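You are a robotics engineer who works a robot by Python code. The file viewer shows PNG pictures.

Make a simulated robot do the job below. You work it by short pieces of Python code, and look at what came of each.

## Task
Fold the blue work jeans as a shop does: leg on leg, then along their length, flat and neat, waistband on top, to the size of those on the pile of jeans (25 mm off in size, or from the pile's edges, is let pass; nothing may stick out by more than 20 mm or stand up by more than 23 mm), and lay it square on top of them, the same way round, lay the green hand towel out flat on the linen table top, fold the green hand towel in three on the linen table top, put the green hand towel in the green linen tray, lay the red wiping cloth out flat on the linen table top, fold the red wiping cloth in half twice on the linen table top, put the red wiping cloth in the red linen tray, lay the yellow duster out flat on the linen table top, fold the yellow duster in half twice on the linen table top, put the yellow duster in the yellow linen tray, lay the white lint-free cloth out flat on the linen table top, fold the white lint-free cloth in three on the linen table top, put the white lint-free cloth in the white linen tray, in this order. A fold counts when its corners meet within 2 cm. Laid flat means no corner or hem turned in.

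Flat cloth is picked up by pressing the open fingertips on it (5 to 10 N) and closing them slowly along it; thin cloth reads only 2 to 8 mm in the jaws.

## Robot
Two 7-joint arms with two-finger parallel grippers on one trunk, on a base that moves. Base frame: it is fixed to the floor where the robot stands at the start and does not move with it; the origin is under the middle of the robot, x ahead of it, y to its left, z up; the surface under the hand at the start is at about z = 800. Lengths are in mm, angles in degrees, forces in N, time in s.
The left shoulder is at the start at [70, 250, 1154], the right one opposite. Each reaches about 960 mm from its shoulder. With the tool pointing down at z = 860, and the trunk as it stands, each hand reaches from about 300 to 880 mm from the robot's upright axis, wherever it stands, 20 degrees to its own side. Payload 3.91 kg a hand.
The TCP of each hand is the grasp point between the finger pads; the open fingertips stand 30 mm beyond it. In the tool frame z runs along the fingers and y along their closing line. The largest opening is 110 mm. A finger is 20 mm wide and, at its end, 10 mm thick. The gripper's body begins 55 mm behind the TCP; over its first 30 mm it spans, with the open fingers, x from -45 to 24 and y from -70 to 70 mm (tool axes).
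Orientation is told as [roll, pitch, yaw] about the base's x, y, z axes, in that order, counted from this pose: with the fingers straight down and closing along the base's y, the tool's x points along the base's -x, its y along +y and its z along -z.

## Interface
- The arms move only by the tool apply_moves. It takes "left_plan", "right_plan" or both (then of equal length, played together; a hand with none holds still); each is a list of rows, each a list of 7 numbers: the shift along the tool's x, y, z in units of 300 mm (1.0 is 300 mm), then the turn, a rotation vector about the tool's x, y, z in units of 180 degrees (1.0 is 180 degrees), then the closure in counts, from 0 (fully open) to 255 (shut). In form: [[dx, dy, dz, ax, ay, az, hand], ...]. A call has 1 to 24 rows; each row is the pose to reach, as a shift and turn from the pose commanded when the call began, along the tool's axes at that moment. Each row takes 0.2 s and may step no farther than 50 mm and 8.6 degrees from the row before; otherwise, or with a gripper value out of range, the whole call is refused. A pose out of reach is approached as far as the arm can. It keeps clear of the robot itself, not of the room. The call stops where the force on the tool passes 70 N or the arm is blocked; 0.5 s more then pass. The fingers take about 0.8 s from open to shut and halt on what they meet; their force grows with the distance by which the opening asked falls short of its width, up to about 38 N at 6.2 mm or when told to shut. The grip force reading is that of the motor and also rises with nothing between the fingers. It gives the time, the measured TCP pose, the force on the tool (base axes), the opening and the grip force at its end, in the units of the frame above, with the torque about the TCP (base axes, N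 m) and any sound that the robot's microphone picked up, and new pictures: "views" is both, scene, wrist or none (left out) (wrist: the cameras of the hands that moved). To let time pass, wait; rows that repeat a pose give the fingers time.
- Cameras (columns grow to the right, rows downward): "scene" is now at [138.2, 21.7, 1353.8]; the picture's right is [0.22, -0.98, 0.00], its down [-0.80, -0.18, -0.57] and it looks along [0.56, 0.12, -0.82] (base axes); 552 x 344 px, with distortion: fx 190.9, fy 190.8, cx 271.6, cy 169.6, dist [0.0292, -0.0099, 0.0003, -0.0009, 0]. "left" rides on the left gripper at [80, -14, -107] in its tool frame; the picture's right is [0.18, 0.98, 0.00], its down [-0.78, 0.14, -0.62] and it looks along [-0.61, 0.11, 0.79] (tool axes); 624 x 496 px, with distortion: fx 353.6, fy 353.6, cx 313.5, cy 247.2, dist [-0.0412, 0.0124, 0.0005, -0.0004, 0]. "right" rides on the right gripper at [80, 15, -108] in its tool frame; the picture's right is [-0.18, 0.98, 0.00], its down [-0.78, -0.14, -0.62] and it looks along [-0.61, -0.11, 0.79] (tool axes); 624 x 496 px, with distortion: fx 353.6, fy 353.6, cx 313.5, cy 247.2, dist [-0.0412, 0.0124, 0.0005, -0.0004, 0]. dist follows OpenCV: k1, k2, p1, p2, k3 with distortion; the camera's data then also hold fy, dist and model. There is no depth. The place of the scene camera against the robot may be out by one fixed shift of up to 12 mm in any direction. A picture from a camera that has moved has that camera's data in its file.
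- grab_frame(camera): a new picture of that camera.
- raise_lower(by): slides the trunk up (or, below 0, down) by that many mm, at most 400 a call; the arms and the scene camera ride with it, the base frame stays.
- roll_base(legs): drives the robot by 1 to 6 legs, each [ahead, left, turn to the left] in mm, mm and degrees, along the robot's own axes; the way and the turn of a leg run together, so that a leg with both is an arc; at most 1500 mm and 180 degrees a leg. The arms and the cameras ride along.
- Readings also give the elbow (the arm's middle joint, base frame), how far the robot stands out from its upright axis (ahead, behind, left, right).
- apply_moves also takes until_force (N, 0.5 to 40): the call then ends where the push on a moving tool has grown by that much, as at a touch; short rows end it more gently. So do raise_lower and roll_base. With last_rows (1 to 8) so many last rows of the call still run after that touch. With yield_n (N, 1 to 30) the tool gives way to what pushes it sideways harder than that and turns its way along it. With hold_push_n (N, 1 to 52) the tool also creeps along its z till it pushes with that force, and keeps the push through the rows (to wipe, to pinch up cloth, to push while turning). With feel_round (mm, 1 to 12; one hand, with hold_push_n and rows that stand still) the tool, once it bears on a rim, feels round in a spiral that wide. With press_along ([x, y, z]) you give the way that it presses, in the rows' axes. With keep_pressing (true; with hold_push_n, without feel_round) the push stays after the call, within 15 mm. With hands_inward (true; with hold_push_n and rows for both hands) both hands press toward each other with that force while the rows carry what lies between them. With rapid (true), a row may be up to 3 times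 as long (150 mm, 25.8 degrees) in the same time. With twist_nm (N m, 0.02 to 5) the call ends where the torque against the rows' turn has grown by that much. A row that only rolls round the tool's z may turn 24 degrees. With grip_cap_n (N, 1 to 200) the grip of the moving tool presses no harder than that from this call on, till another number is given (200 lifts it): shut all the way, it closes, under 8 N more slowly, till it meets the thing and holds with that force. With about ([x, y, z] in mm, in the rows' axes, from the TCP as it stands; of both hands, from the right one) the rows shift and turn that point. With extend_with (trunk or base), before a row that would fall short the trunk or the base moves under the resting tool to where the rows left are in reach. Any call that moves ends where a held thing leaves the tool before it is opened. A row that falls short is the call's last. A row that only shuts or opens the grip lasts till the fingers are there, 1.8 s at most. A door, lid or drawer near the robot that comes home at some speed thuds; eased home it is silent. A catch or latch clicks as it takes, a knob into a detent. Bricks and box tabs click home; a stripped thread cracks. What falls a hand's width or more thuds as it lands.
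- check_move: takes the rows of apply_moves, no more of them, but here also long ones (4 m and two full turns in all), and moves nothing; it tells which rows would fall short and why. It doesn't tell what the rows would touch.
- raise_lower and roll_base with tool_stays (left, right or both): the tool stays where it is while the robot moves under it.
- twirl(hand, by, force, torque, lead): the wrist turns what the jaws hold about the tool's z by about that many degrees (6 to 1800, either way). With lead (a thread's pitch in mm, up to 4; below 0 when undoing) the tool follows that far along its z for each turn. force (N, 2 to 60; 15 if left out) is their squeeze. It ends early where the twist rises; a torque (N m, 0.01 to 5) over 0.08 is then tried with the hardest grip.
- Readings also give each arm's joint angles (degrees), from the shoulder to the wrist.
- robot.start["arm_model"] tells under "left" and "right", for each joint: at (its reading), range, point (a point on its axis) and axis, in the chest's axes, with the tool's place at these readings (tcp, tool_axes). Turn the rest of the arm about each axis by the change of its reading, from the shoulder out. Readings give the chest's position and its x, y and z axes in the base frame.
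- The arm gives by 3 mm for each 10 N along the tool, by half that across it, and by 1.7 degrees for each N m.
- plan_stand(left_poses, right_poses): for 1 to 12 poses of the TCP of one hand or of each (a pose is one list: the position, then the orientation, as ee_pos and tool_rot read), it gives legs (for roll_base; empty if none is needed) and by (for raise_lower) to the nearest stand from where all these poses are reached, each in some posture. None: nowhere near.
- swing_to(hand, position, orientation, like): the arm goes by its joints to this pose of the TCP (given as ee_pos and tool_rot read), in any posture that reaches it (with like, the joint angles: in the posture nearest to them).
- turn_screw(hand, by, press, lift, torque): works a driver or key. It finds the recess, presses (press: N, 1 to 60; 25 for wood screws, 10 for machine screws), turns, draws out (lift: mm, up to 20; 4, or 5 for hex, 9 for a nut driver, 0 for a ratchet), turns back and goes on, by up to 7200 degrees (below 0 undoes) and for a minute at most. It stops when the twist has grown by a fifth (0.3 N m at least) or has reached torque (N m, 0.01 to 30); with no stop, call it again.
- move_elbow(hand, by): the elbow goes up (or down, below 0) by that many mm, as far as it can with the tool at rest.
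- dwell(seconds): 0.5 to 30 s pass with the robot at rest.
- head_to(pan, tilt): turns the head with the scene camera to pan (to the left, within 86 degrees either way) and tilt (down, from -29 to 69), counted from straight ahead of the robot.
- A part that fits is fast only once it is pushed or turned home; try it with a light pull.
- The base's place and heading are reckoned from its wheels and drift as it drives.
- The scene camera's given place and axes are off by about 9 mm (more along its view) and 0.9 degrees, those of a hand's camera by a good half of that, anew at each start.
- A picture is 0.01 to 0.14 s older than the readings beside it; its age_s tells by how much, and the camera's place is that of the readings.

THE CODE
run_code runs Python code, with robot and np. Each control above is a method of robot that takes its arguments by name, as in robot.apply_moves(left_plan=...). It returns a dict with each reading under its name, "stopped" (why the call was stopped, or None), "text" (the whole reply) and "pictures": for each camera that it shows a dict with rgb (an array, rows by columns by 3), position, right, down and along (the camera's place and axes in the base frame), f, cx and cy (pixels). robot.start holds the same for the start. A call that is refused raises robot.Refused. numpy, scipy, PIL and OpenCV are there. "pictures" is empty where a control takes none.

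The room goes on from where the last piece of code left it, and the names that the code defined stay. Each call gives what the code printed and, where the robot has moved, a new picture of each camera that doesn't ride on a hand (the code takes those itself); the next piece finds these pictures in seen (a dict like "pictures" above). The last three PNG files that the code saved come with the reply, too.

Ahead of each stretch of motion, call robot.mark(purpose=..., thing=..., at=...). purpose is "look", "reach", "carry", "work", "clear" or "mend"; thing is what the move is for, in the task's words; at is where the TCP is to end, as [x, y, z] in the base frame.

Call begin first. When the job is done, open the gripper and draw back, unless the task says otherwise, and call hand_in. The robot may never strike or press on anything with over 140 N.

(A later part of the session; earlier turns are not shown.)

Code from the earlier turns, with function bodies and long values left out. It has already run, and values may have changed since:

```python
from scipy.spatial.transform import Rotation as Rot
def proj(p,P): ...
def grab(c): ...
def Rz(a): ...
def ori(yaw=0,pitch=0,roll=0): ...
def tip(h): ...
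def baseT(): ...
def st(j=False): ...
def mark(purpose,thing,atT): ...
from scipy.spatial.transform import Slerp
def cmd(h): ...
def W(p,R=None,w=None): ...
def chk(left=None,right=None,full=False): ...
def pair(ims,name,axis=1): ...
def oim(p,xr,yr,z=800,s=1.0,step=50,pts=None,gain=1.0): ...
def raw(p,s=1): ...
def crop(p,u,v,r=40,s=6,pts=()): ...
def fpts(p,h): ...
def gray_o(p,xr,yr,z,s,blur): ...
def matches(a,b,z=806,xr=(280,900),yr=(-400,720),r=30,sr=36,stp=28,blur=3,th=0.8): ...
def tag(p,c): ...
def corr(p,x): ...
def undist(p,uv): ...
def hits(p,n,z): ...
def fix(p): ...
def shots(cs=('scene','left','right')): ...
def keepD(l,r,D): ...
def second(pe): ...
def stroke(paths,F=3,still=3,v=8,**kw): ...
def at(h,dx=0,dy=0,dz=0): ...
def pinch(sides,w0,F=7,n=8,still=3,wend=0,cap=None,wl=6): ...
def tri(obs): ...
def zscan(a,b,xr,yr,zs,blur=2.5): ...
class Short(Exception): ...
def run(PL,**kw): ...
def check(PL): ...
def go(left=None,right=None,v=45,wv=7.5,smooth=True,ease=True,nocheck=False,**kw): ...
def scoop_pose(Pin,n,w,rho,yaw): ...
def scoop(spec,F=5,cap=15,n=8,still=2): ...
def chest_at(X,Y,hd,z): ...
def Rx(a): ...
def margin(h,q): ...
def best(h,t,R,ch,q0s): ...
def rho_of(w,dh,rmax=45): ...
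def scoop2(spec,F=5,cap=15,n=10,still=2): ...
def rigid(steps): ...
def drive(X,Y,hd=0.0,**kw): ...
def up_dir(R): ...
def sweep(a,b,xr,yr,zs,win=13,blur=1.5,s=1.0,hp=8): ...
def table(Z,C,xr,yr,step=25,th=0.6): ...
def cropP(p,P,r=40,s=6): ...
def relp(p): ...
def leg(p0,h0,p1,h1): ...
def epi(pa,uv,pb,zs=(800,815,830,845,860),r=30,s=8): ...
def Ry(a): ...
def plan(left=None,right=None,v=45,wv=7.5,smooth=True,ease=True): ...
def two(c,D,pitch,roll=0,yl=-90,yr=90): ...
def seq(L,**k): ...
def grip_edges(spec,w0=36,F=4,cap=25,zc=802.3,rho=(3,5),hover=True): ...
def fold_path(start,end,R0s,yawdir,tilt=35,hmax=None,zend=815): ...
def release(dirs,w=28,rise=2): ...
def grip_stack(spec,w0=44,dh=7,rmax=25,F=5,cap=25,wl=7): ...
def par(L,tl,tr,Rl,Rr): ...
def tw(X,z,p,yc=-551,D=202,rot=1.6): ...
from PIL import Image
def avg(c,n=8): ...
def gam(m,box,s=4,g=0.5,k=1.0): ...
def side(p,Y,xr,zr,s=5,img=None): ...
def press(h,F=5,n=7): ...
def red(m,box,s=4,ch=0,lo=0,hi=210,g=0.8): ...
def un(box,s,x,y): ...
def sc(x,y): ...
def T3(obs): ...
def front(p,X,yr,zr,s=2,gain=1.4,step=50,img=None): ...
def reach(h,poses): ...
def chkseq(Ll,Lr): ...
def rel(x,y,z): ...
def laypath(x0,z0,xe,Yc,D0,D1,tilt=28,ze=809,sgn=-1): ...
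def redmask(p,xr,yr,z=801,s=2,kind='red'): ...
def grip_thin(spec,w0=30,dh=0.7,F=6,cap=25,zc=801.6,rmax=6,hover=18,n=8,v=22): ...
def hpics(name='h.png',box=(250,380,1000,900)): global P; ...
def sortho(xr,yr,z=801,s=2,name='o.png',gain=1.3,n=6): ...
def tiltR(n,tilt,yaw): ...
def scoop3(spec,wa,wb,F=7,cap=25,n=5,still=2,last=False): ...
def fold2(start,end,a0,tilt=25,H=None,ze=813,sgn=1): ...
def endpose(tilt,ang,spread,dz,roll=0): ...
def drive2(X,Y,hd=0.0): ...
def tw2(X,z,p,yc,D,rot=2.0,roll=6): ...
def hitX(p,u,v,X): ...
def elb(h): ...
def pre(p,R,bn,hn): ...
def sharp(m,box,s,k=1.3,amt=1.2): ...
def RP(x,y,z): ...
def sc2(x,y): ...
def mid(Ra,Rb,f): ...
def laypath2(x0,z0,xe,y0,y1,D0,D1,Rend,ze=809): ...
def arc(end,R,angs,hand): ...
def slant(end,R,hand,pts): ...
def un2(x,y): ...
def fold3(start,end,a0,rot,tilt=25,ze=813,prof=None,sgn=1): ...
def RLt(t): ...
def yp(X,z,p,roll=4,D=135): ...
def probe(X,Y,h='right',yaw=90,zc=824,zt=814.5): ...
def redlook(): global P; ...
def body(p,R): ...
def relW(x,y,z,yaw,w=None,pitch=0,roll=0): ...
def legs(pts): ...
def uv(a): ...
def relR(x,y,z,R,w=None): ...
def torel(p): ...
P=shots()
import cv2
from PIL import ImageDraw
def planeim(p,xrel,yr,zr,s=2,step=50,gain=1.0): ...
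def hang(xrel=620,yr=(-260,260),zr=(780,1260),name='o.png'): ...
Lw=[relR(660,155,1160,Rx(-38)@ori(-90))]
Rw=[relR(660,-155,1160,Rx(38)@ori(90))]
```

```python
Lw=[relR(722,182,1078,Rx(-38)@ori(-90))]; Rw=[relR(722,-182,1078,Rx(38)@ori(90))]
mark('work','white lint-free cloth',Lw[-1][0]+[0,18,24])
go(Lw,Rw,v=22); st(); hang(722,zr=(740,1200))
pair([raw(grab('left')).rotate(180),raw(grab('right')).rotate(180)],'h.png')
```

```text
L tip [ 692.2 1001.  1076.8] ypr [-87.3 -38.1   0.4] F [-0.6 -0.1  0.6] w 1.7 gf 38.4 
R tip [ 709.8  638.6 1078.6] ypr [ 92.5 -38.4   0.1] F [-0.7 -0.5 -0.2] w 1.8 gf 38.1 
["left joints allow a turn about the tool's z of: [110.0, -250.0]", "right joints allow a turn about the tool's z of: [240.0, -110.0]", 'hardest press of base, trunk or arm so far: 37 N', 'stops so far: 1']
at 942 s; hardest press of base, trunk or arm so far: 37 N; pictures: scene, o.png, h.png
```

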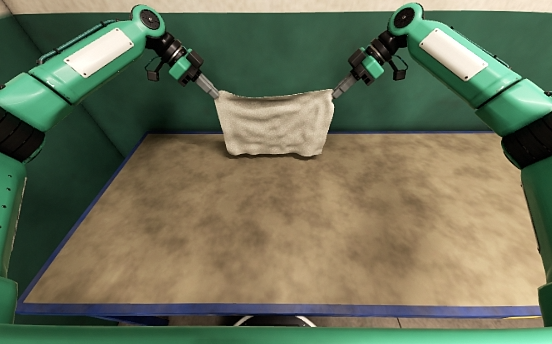

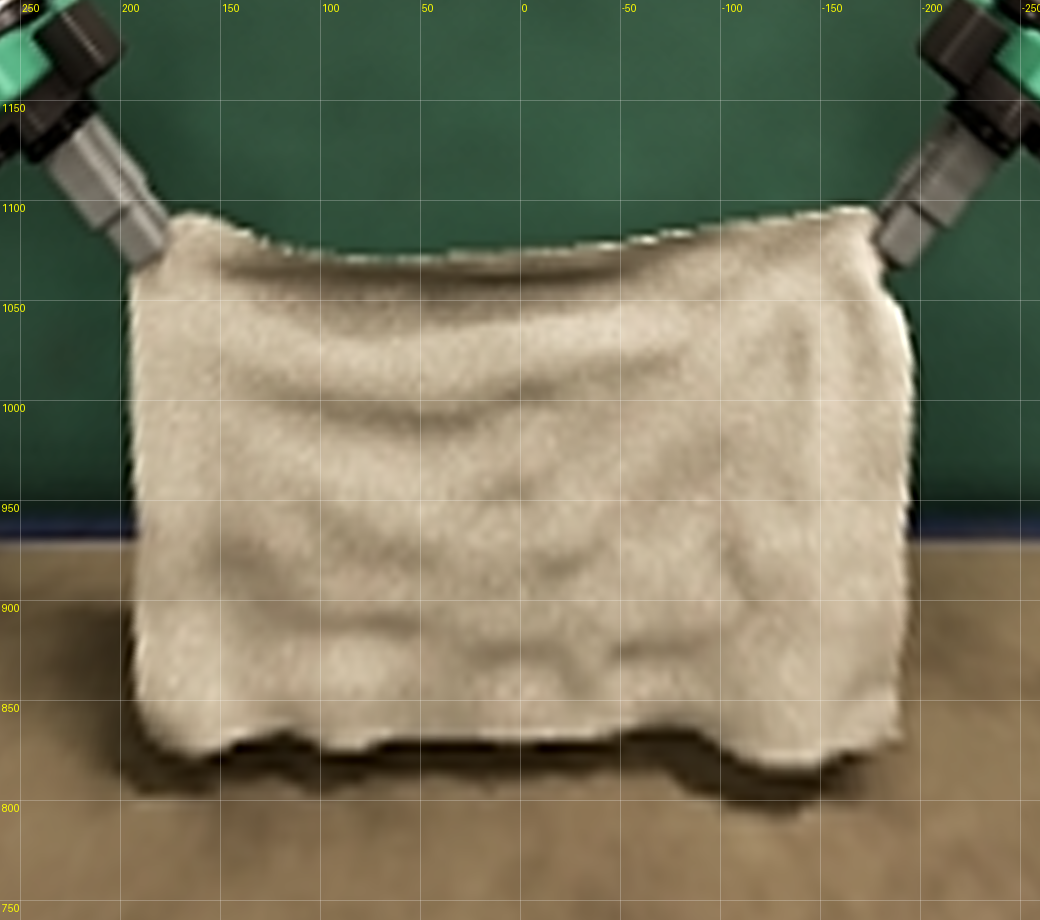

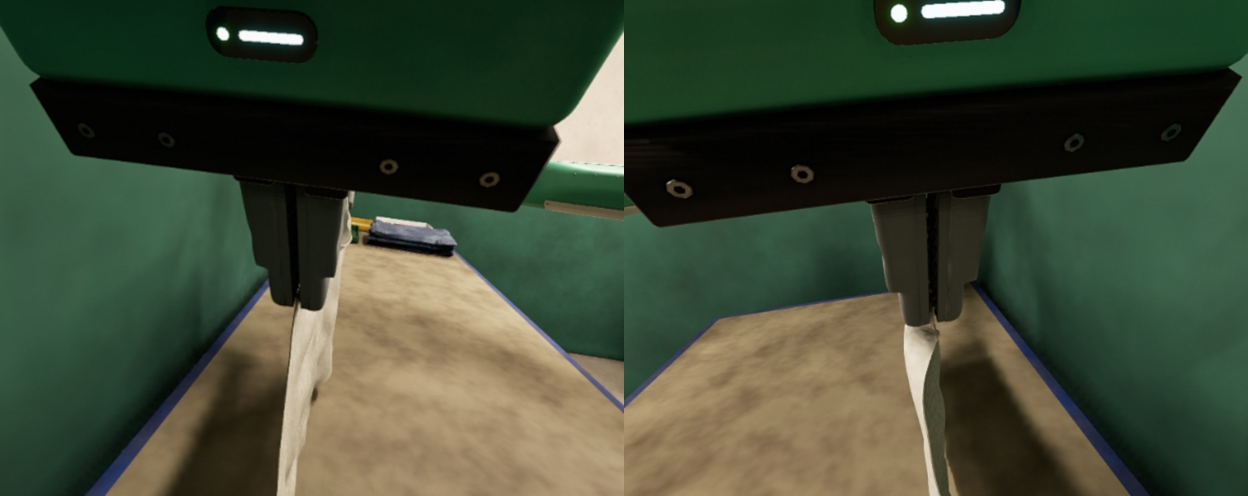

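```python
def torelW(L):
    b_,h0,c_,h_=baseT()
    return [W(np.r_[b_,0]+Rz(h_)@w[0],None if w[1] is None else Rz(h_)@w[1],w[2]) for w in L]
def layrel(x0,z0,xe,D0,D1,tilt=25,ze=810):
    b_,h0,c_,h_=baseT(); out={}
    prof=[(0.09,0.085),(0.217,0.19),(0.396,0.375),(0.60,0.585),(0.78,0.785),(0.908,0.92),(0.98,0.985),(1,1)]
    for h,s in (('left',1),('right',-1)):
        Ra=Rz(-h_)@cmd(h)[1]; Rb=scoop_pose([0,0,0],[-1,s],0,tilt,-135*s)[1]
        sl=Slerp([0,1],Rot.from_matrix([Ra,Rb]))
        out[h]=torelW([W([x0+(xe-x0)*f,s*(D0+(D1-D0)*g)/2,z0+(ze-z0)*g],sl(min(1,g*1.1)).as_matrix()) for f,g in prof])
    return out
for xe in (395,405,415,425):
    LP=layrel(722,1078,xe,364,364); print(xe); chk(LP['left'],LP['right'])
```

```text
395
11 rows; every row is in reach
405
11 rows; every row is in reach
415
11 rows; every row is in reach
425
10 rows; every row is in reach
at 942 s; hardest press of base, trunk or arm so far: 37 N; pictures: scene
```

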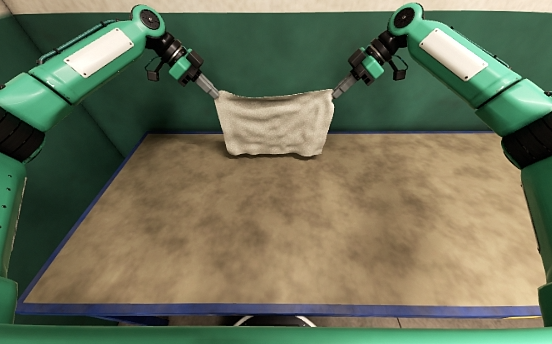

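```python
LP=layrel(722,1078,398,364,364)
mark('work','white lint-free cloth',LP['left'][-1][0]+[-9,9,27])
go(LP['left'],LP['right'],v=24,wv=6); st(True)
q=sortho((300,750),(540,1080),802,2,'o.png',gain=1.0)
P=shots(('left','right')); pair([gam(avg('left',6),(60,130,560,496),2,0.9,1.0),gam(avg('right',6),(124,130,624,496),2,0.9,1.0)],'h.png')
```

```text
L tip [367.5 986.5 812.2] ypr [-132.4   -0.3   25.1] F [-0.4 -0.3 -0.4] w 1.7 gf 38.5 [ 65  65 -94 140  47 -60 -52]
R tip [387.7 621.9 810. ] ypr [138.2   0.  -24.9] F [-0.6  0.7 -0.5] w 1.8 gf 38.4 [ 59  64 -88 140  47 -63 -54]
["left joints allow a turn about the tool's z of: [150.0, -290.0]", "right joints allow a turn about the tool's z of: [290.0, -150.0]", 'hardest press of base, trunk or arm so far: 37 N', 'stops so far: 1']
at 946 s; hardest press of base, trunk or arm so far: 37 N; pictures: scene, o.png, h.png
```

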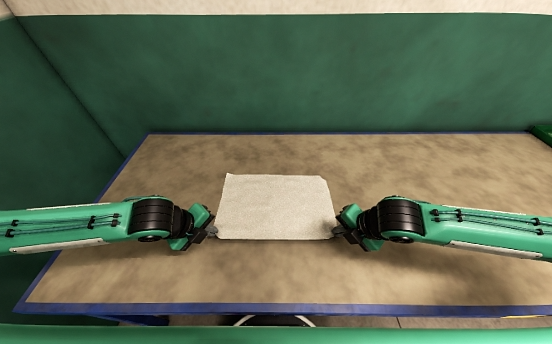

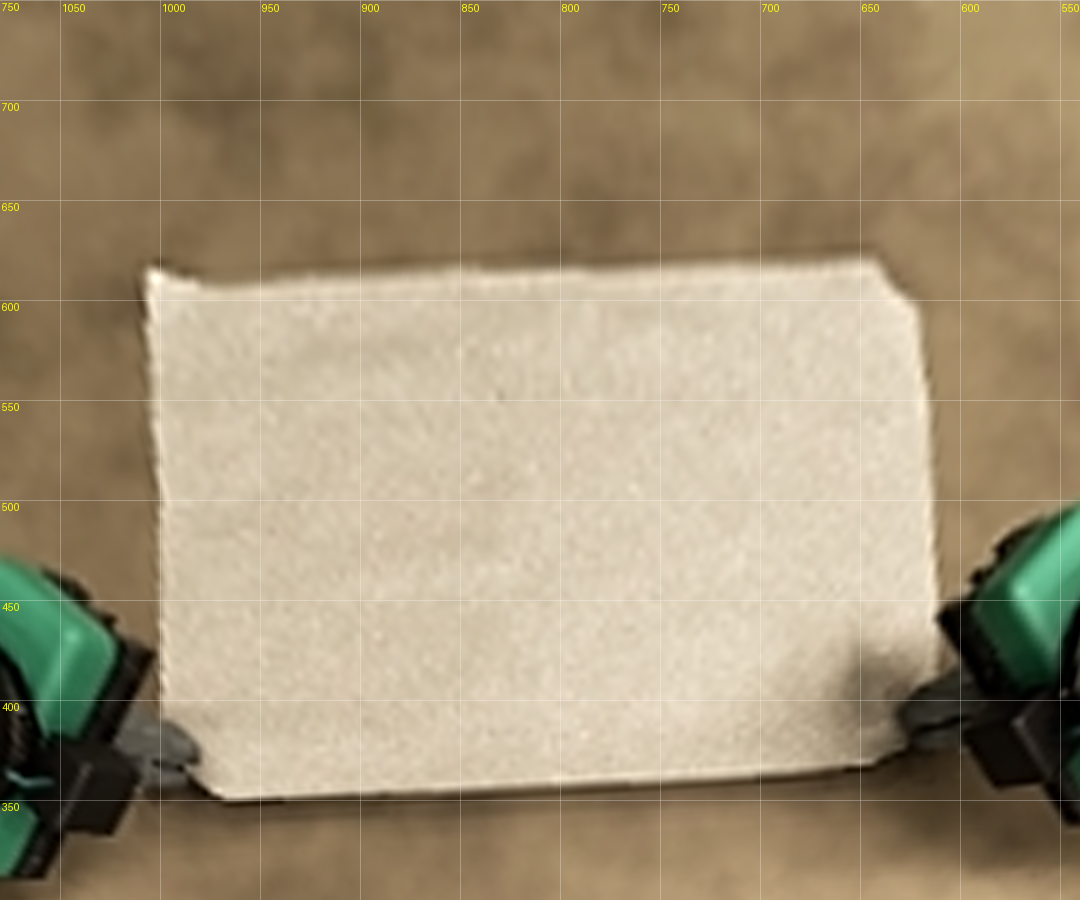

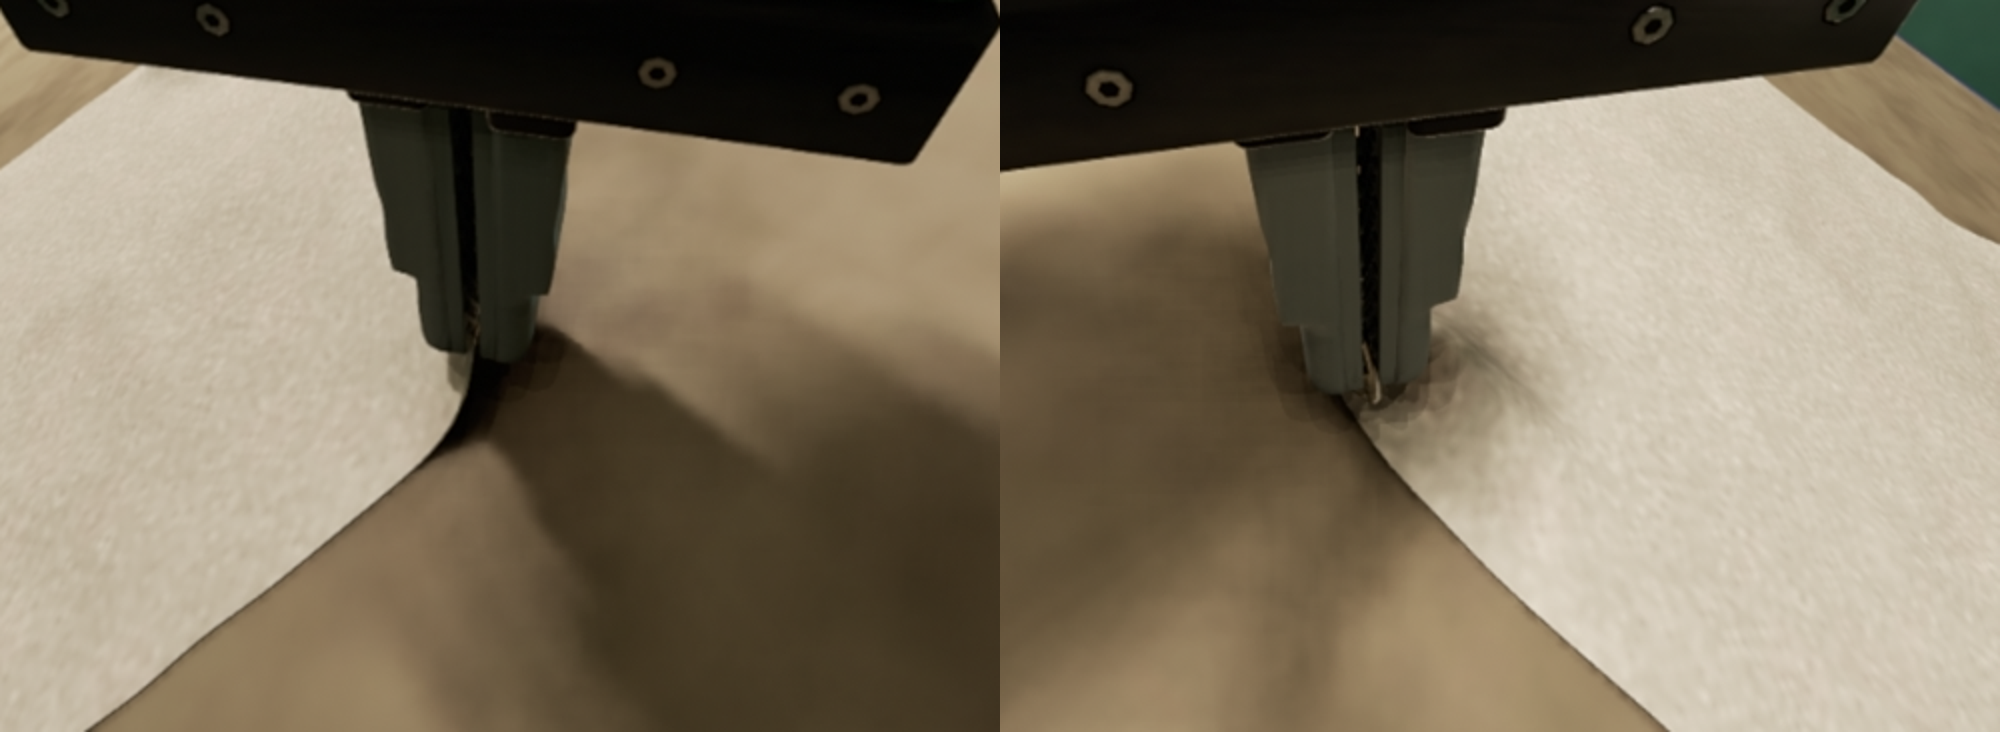

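```python
def letgo(spec,w=36,zin=806,rho=0,v=10):
    "spec: hand->(n,yaw,tilt): the inner finger stays, the outer one opens outward"
    a={}
    for h,(n,yaw,tl) in spec.items():
        Pin=at(h); z0=Pin[2]; a[h]=[]
        for wi,k in ((w*0.35,0.55),(w*0.7,0.9),(w,1)):
            t,R=scoop_pose([Pin[0],Pin[1],z0+(zin-z0)*k**2],n,wi,tl+(rho-tl)*k,yaw); a[h].append(W(t,R,wi))
    go(**a,v=v,wv=6,ease=False)
hh=baseT()[3]
mark('clear','white lint-free cloth',at('left',-10,10,30))
letgo({'left':(uv(135+hh),-135+hh,25),'right':(uv(-135+hh),135+hh,25)},zin=805)
st()
pair([gam(avg('left',6),(130,200,500,496),2,0.9,1.0),gam(avg('right',6),(180,200,550,496),2,0.9,1.0)],'h.png')
```

```text
L tip [354.6 997.4 804.1] ypr [-1.322e+02  1.000e-01  0.000e+00] F [-0.5  0.1 -0.1] w 35.5 gf 0.1 
R tip [375.1 607.5 803.9] ypr [137.9   0.    0. ] F [0.3 0.  0.5] w 35.9 gf 0.1 
["left joints allow a turn about the tool's z of: [120.0, -230.0]", "right joints allow a turn about the tool's z of: [240.0, -120.0]", 'hardest press of base, trunk or arm so far: 37 N', 'stops so far: 1']
at 948 s; hardest press of base, trunk or arm so far: 37 N; pictures: scene, h.png
```

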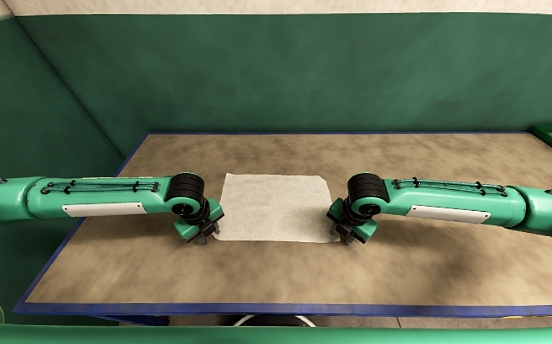

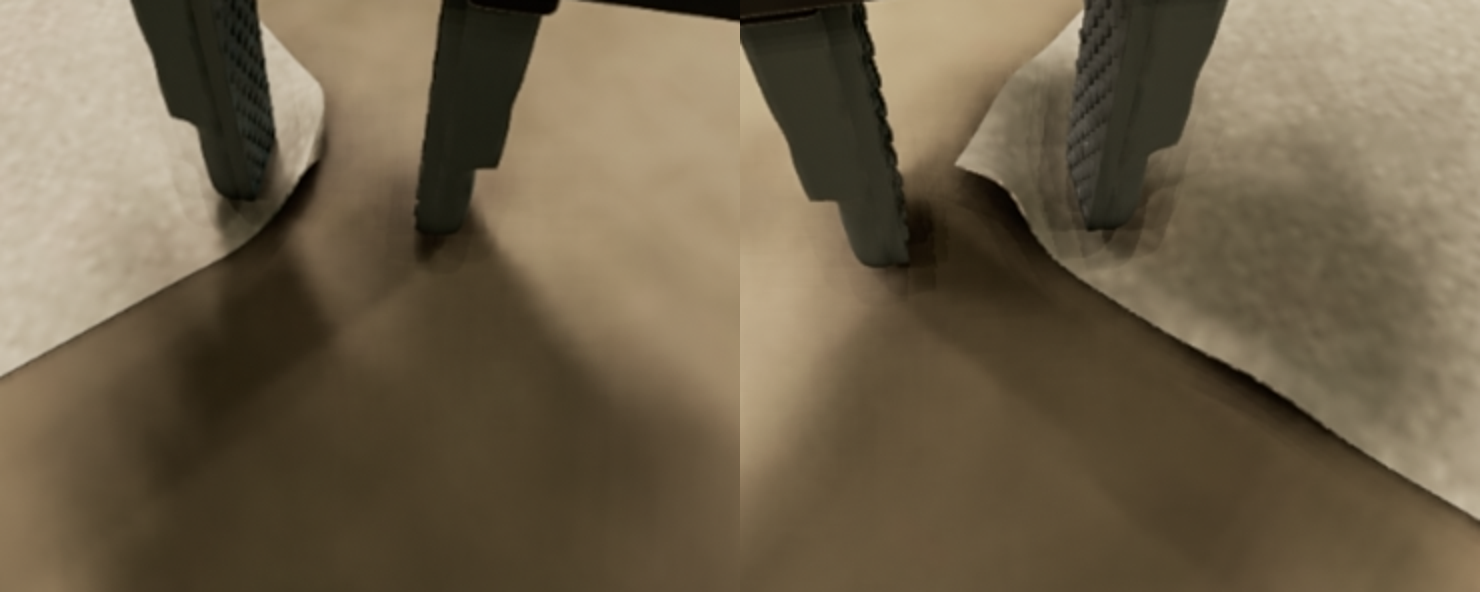

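```python
mark('mend','white lint-free cloth',[612,632,872])
Lw=[W(at('left',0,0,20),None,40),W(at('left',3,-3,36),None,50),W(at('left',5,-5,40),None,55)]
Rw=[W(at('right',3,3,35),None,40),W([500,615,870],ori(185),50),W([612,630,842],ori(226),55)]
go(Lw,Rw,v=35); st(True)
q=sortho((300,750),(540,1080),802,2,'o.png',gain=1.0)
P=shots(('left','right')); pair([gam(avg('left',6),(130,200,430,450),3,0.9,1.1),gam(avg('right',6),(200,200,500,450),3,0.9,1.1)],'h.png')
```

```text
L tip [360.1 993.5 844.6] ypr [-132.1    0.     0. ] F [-0.2  0.1  0.1] w 54.1 gf 0.0 [ 77  52 -93 135  75 -86 -52]
R tip [612.3 629.7 842.2] ypr [-1.338e+02 -1.000e-01 -2.000e-01] F [-0.6 -0.1  0.2] w 53.7 gf 0.1 [  79   37  -88   92   81  -86 -168]
["left joints allow a turn about the tool's z of: [120.0, -230.0]", "right joints allow a turn about the tool's z of: [340.0, 0.0]", 'hardest press of base, trunk or arm so far: 37 N', 'stops so far: 1']
at 952 s; hardest press of base, trunk or arm so far: 37 N; pictures: scene, o.png, h.png
```

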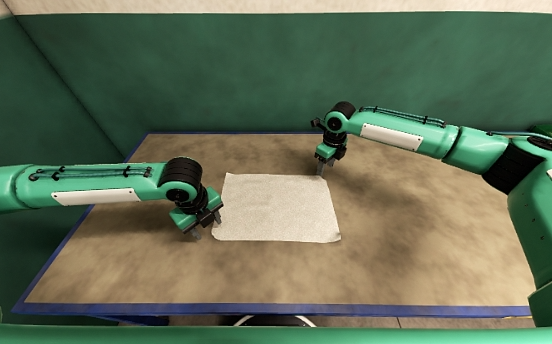

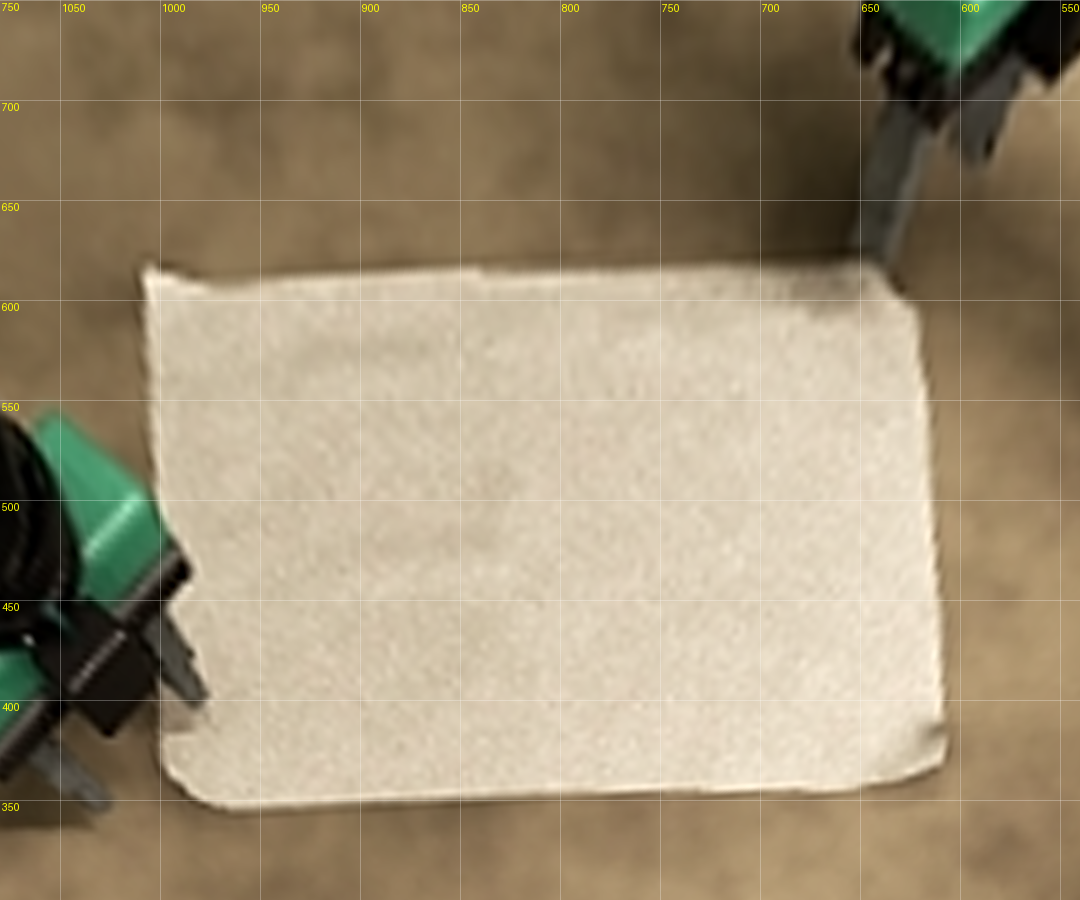

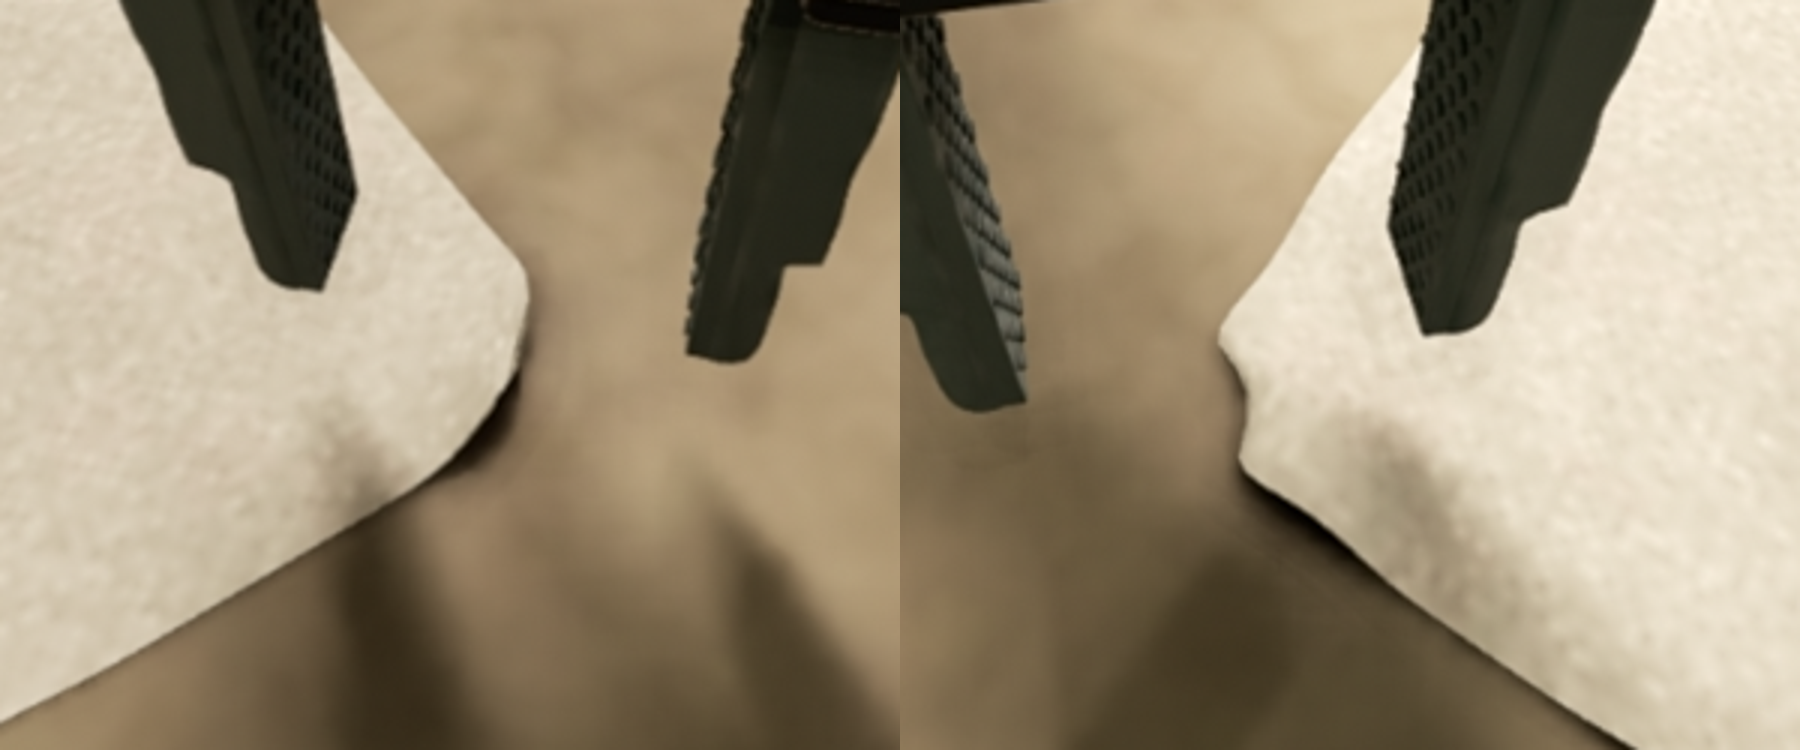

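```python
def hav(c,n=8):
    q=dict(shots((c,))[c]); q['rgb']=avg(c,n).astype(np.uint8); return q
ql=hav('left'); qr=hav('right')
pair([oim(ql,(320,420),(930,1030),801.5,8,10),oim(qr,(550,650),(590,690),801.5,8,10)],'o.png')
pair([gam(avg('left',12),(260,280,330,370),9,1.3,1.15),gam(avg('right',12),(285,295,375,385),9,1.3,1.15)],'h.png')
```

```text
at 952 s; hardest press of base, trunk or arm so far: 37 N; pictures: o.png, h.png
```

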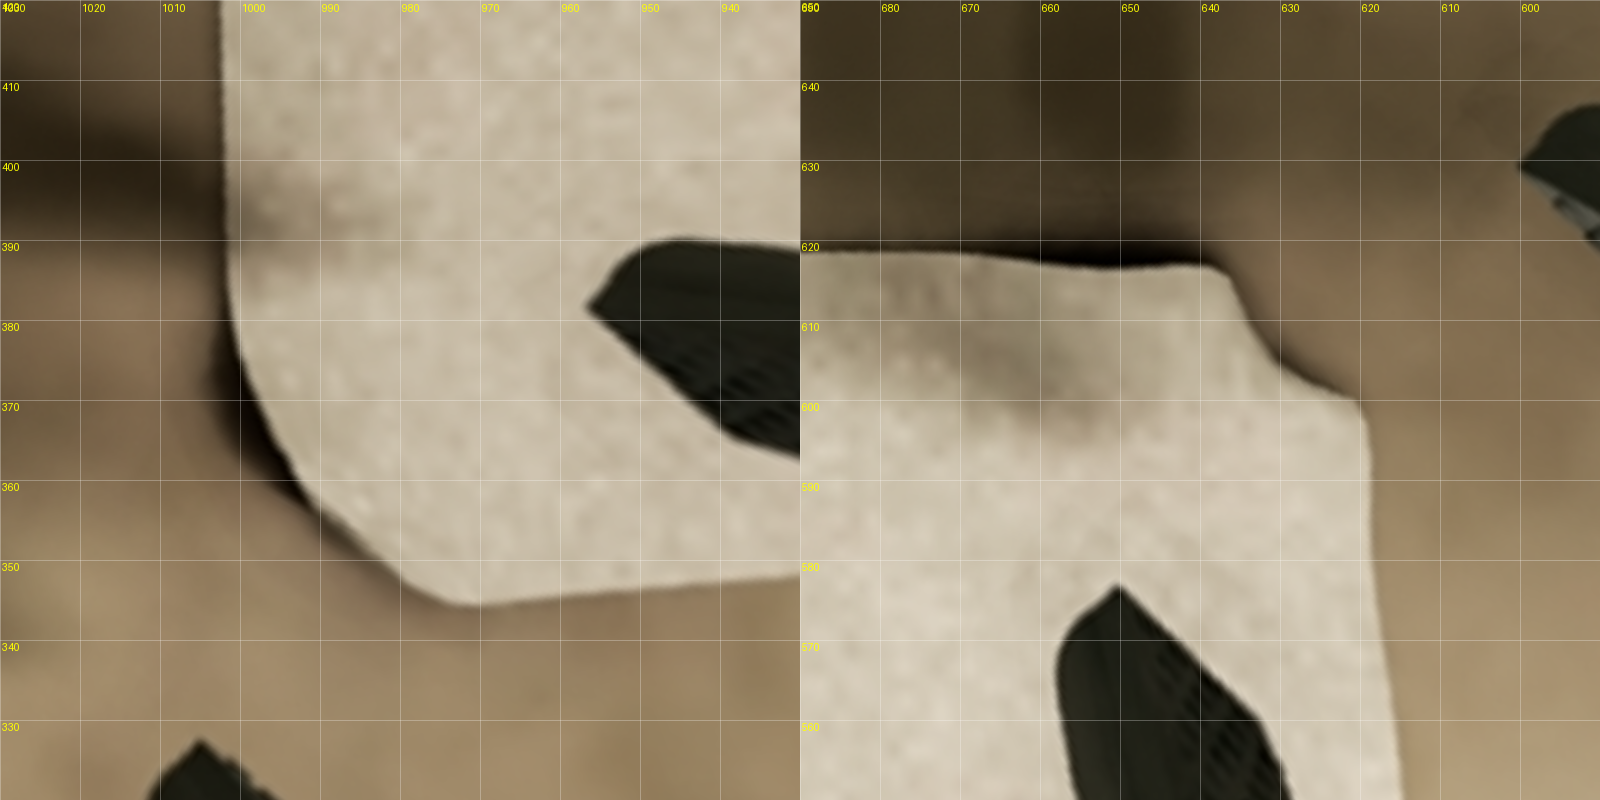

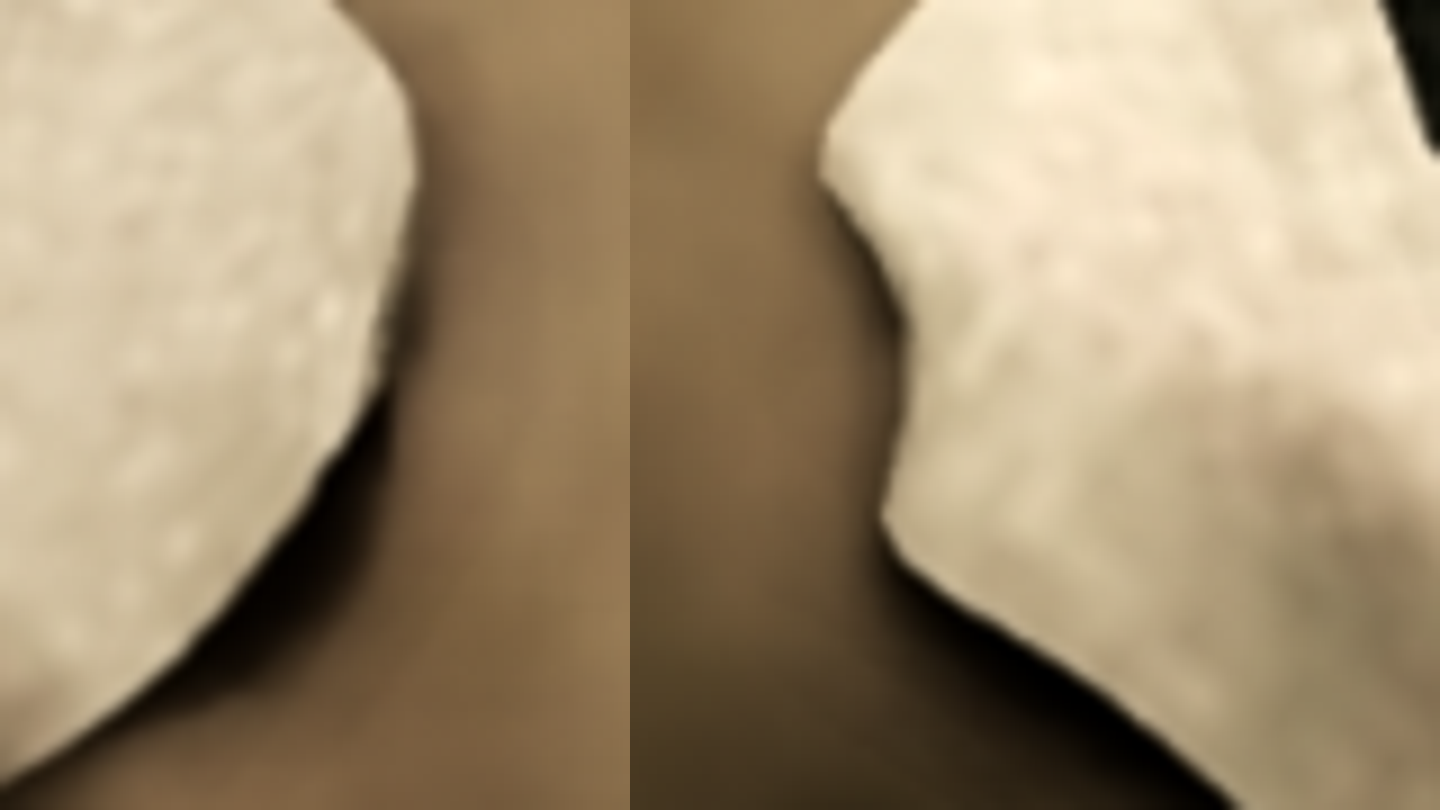

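```python
nR=uv(-43); Pin=np.array([606,630,802.3])-26*nR
tR,RR=scoop_pose(Pin,nR,44,rho_of(44,0.3),227)
nL=uv(138)
mark('mend','white lint-free cloth',tR+[0,0,30])
go(left=[W(at('left')+20*nL+[0,0,-8],None,60),W(at('left')+38*nL+[0,0,-18],None,70)],right=[W(tR+[0,0,14],RR,44),W(tR,RR,44)],v=20,ease=False)
r=scoop3({'right':(nR,0.3,10,227)},44,12,F=6,cap=200,n=5,still=4,last=False); st()
pair([gam(avg('left',12),(130,270,260,400),6,1.1,1.15),gam(avg('right',12),(250,240,380,370),6,0.8,1.2)],'h.png')
pair([raw(grab('left')).rotate(180),raw(grab('right')).rotate(180)],'z.png')
```

```text
L tip [ 331.8 1019.   826.6] ypr [-1.321e+02  0.000e+00  1.000e-01] F [ 0.4  0.1 -0.2] w 70.0 gf 0.2 
R tip [593.  644.3 801.4] ypr [-1.326e+02  1.000e-01 -7.000e-01] F [ 1.3 -1.1  5.1] w 10.8 gf 0.0 
["right joints allow a turn about the tool's z of: [350.0, 0.0]", 'hardest press of base, trunk or arm so far: 37 N', 'stops so far: 1']
at 956 s; hardest press of base, trunk or arm so far: 37 N; pictures: scene, h.png, z.png
```

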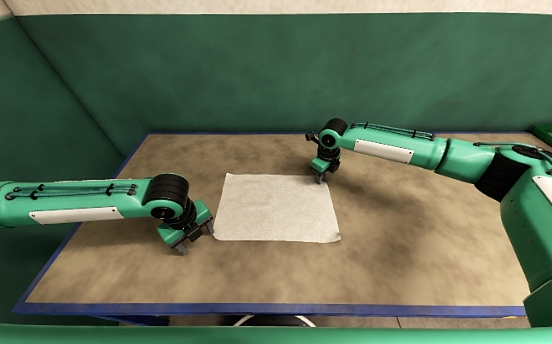

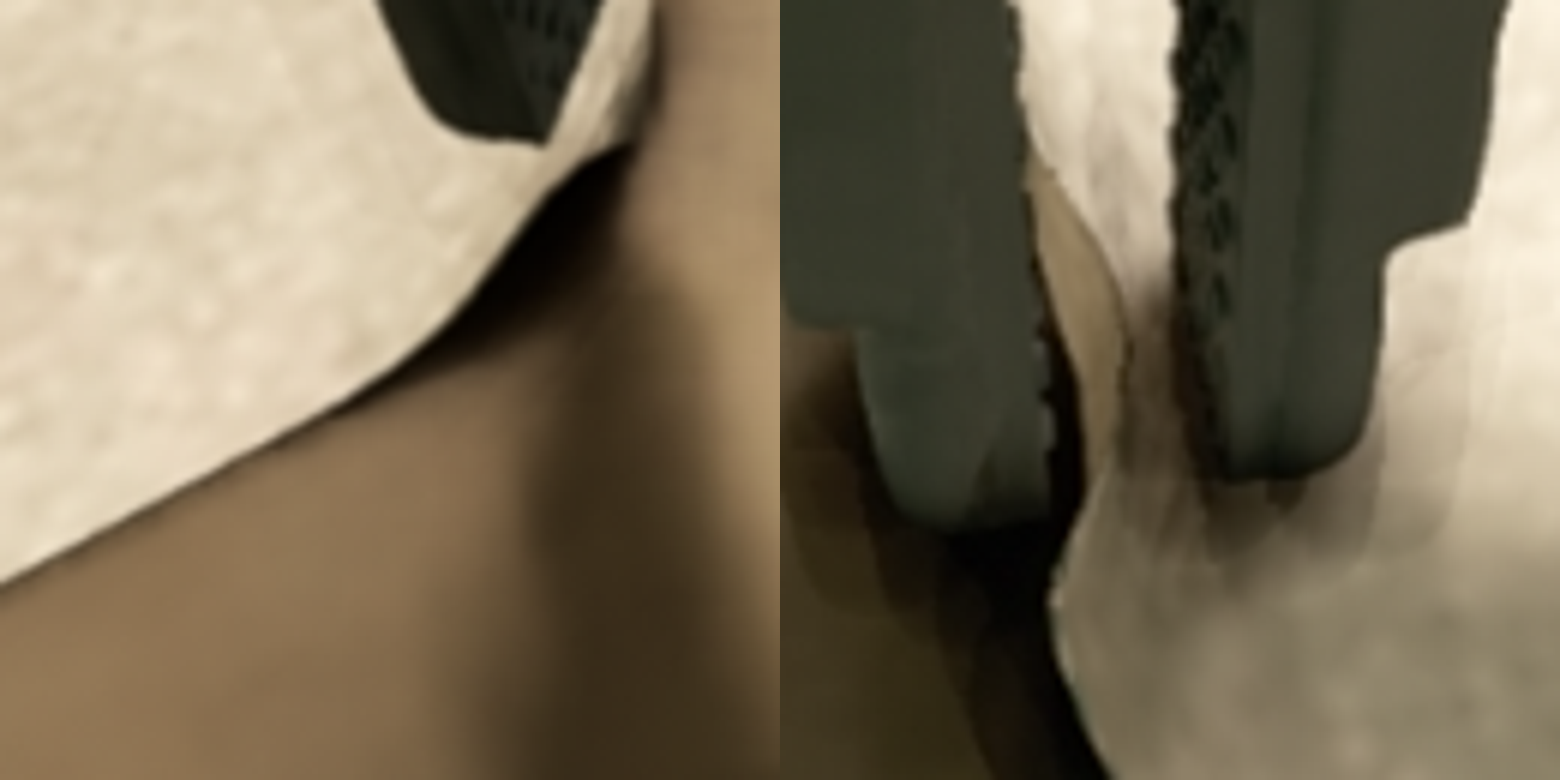

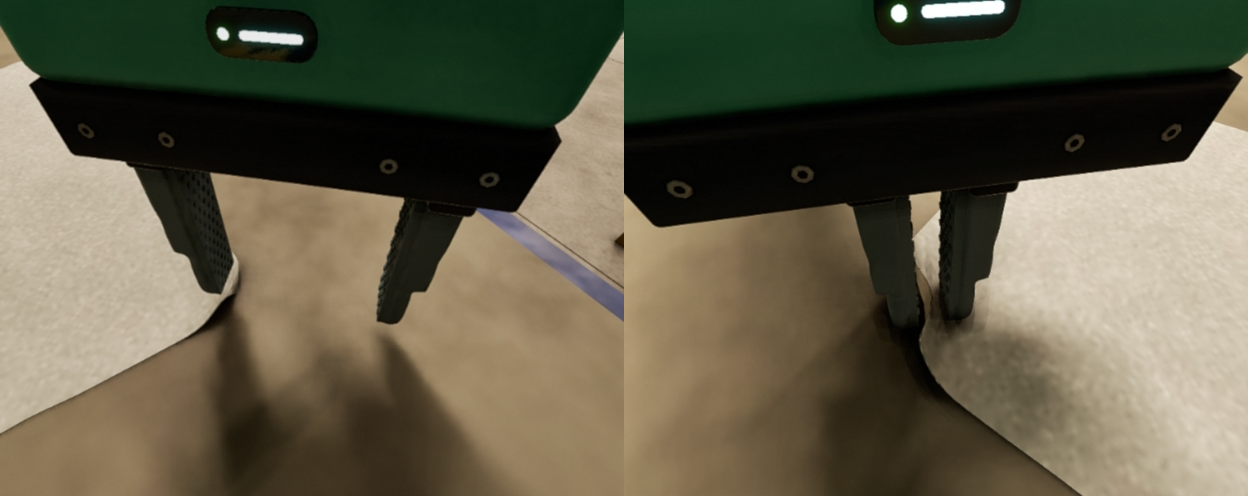

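```python
r=scoop3({'right':(nR,0.3,10,227)},11,5,F=4,cap=200,n=2,still=0,last=False); st()
im0=gam(avg('right',8),(250,240,380,370),5,0.7,1.2)
mark('mend','white lint-free cloth',at('right',0,0,44))
go(right=[W(at('right',0,0,7)+1*nR),W(at('right',0,0,15)+3*nR)],v=6,ease=False); st()
pair([im0,gam(avg('right',8),(250,240,380,370),5,0.7,1.2)],'h.png')
```

```text
L tip [ 331.9 1019.1  826.6] ypr [-1.321e+02  0.000e+00  1.000e-01] F [-0.2 -0.3 -0.4] w 70.0 gf 0.0 
R tip [590.4 645.9 800.2] ypr [-133.     0.    -1.9] F [ 1.1 -0.2  3.2] w 4.6 gf 0.0 
["right joints allow a turn about the tool's z of: [350.0, 0.0]", 'hardest press of base, trunk or arm so far: 37 N', 'stops so far: 1']
L tip [ 332.  1019.   826.6] ypr [-1.321e+02  0.000e+00  1.000e-01] F [ 0.  -0.9 -0.1] w 70.0 gf 0.1 
R tip [591.5 644.1 813. ] ypr [-1.331e+02 -1.000e-01 -1.900e+00] F [ 0.   0.2 -0.3] w 4.6 gf 0.1 
["right joints allow a turn about the tool's z of: [350.0, 0.0]", 'hardest press of base, trunk or arm so far: 37 N', 'stops so far: 1']
at 958 s; hardest press of base, trunk or arm so far: 37 N; pictures: scene, h.png
```

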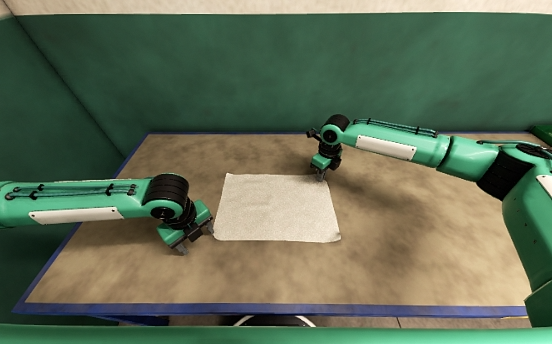

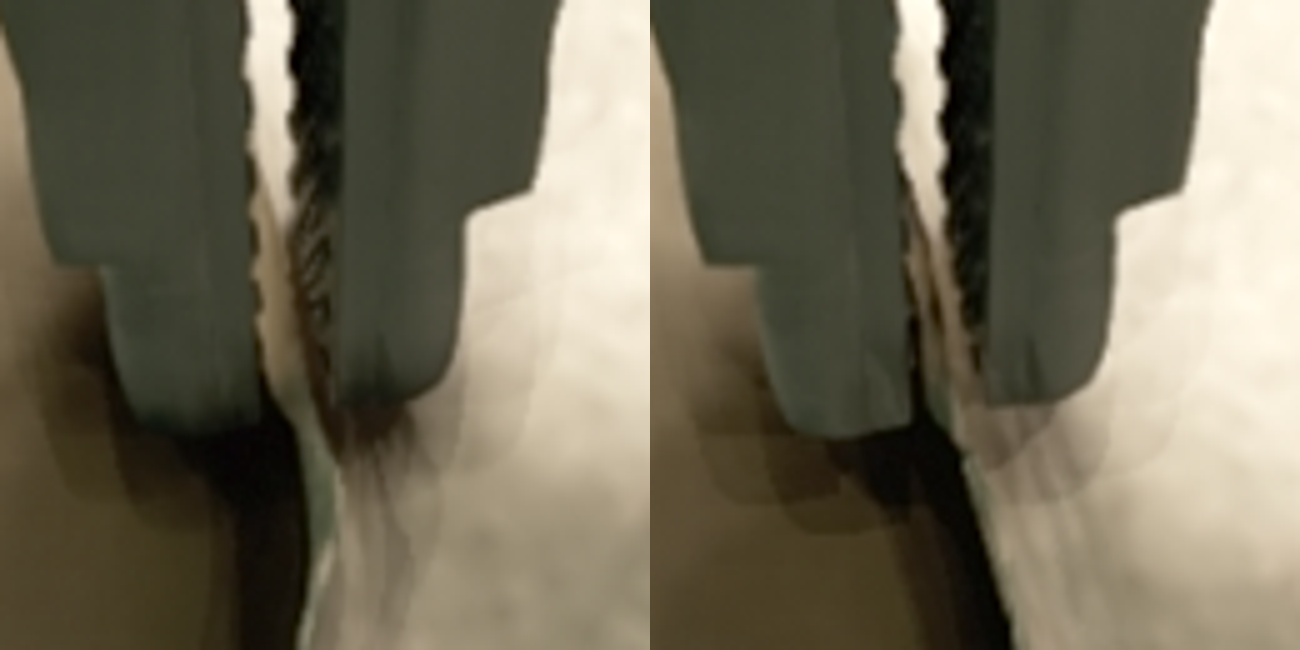

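```python
m=avg('right',24)
pair([gam(m,(285,260,335,370),9,0.5,1.3),gam(m,(285,260,335,370),9,0.35,2.5)],'h.png')
```

```text
at 958 s; hardest press of base, trunk or arm so far: 37 N; pictures: h.png
```

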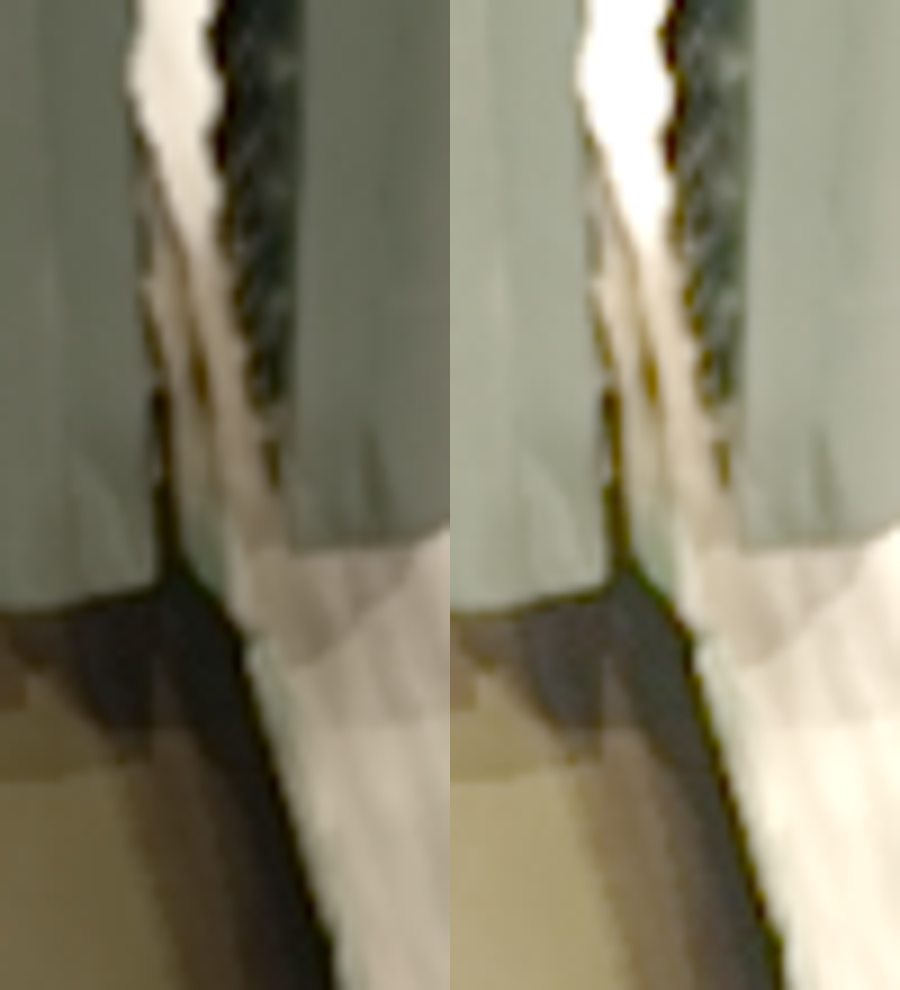

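```python
go(right=[W(at('right',0,0,9)+1*nR)],v=5,ease=False); st()
m=avg('right',16)
pair([gam(m,(250,240,380,370),5,0.7,1.2),gam(m,(285,260,335,370),7,0.5,1.3)],'h.png')
```

```text
L tip [ 331.9 1019.1  826.6] ypr [-132.1    0.     0. ] F [-0.1 -0.2  0.4] w 70.0 gf 0.0 
R tip [592.7 643.9 823.6] ypr [-1.331e+02 -1.000e-01 -1.900e+00] F [ 0.4 -0.2  0.2] w 4.6 gf 0.1 
["right joints allow a turn about the tool's z of: [340.0, 0.0]", 'hardest press of base, trunk or arm so far: 37 N', 'stops so far: 1']
at 959 s; hardest press of base, trunk or arm so far: 37 N; pictures: scene, h.png
```

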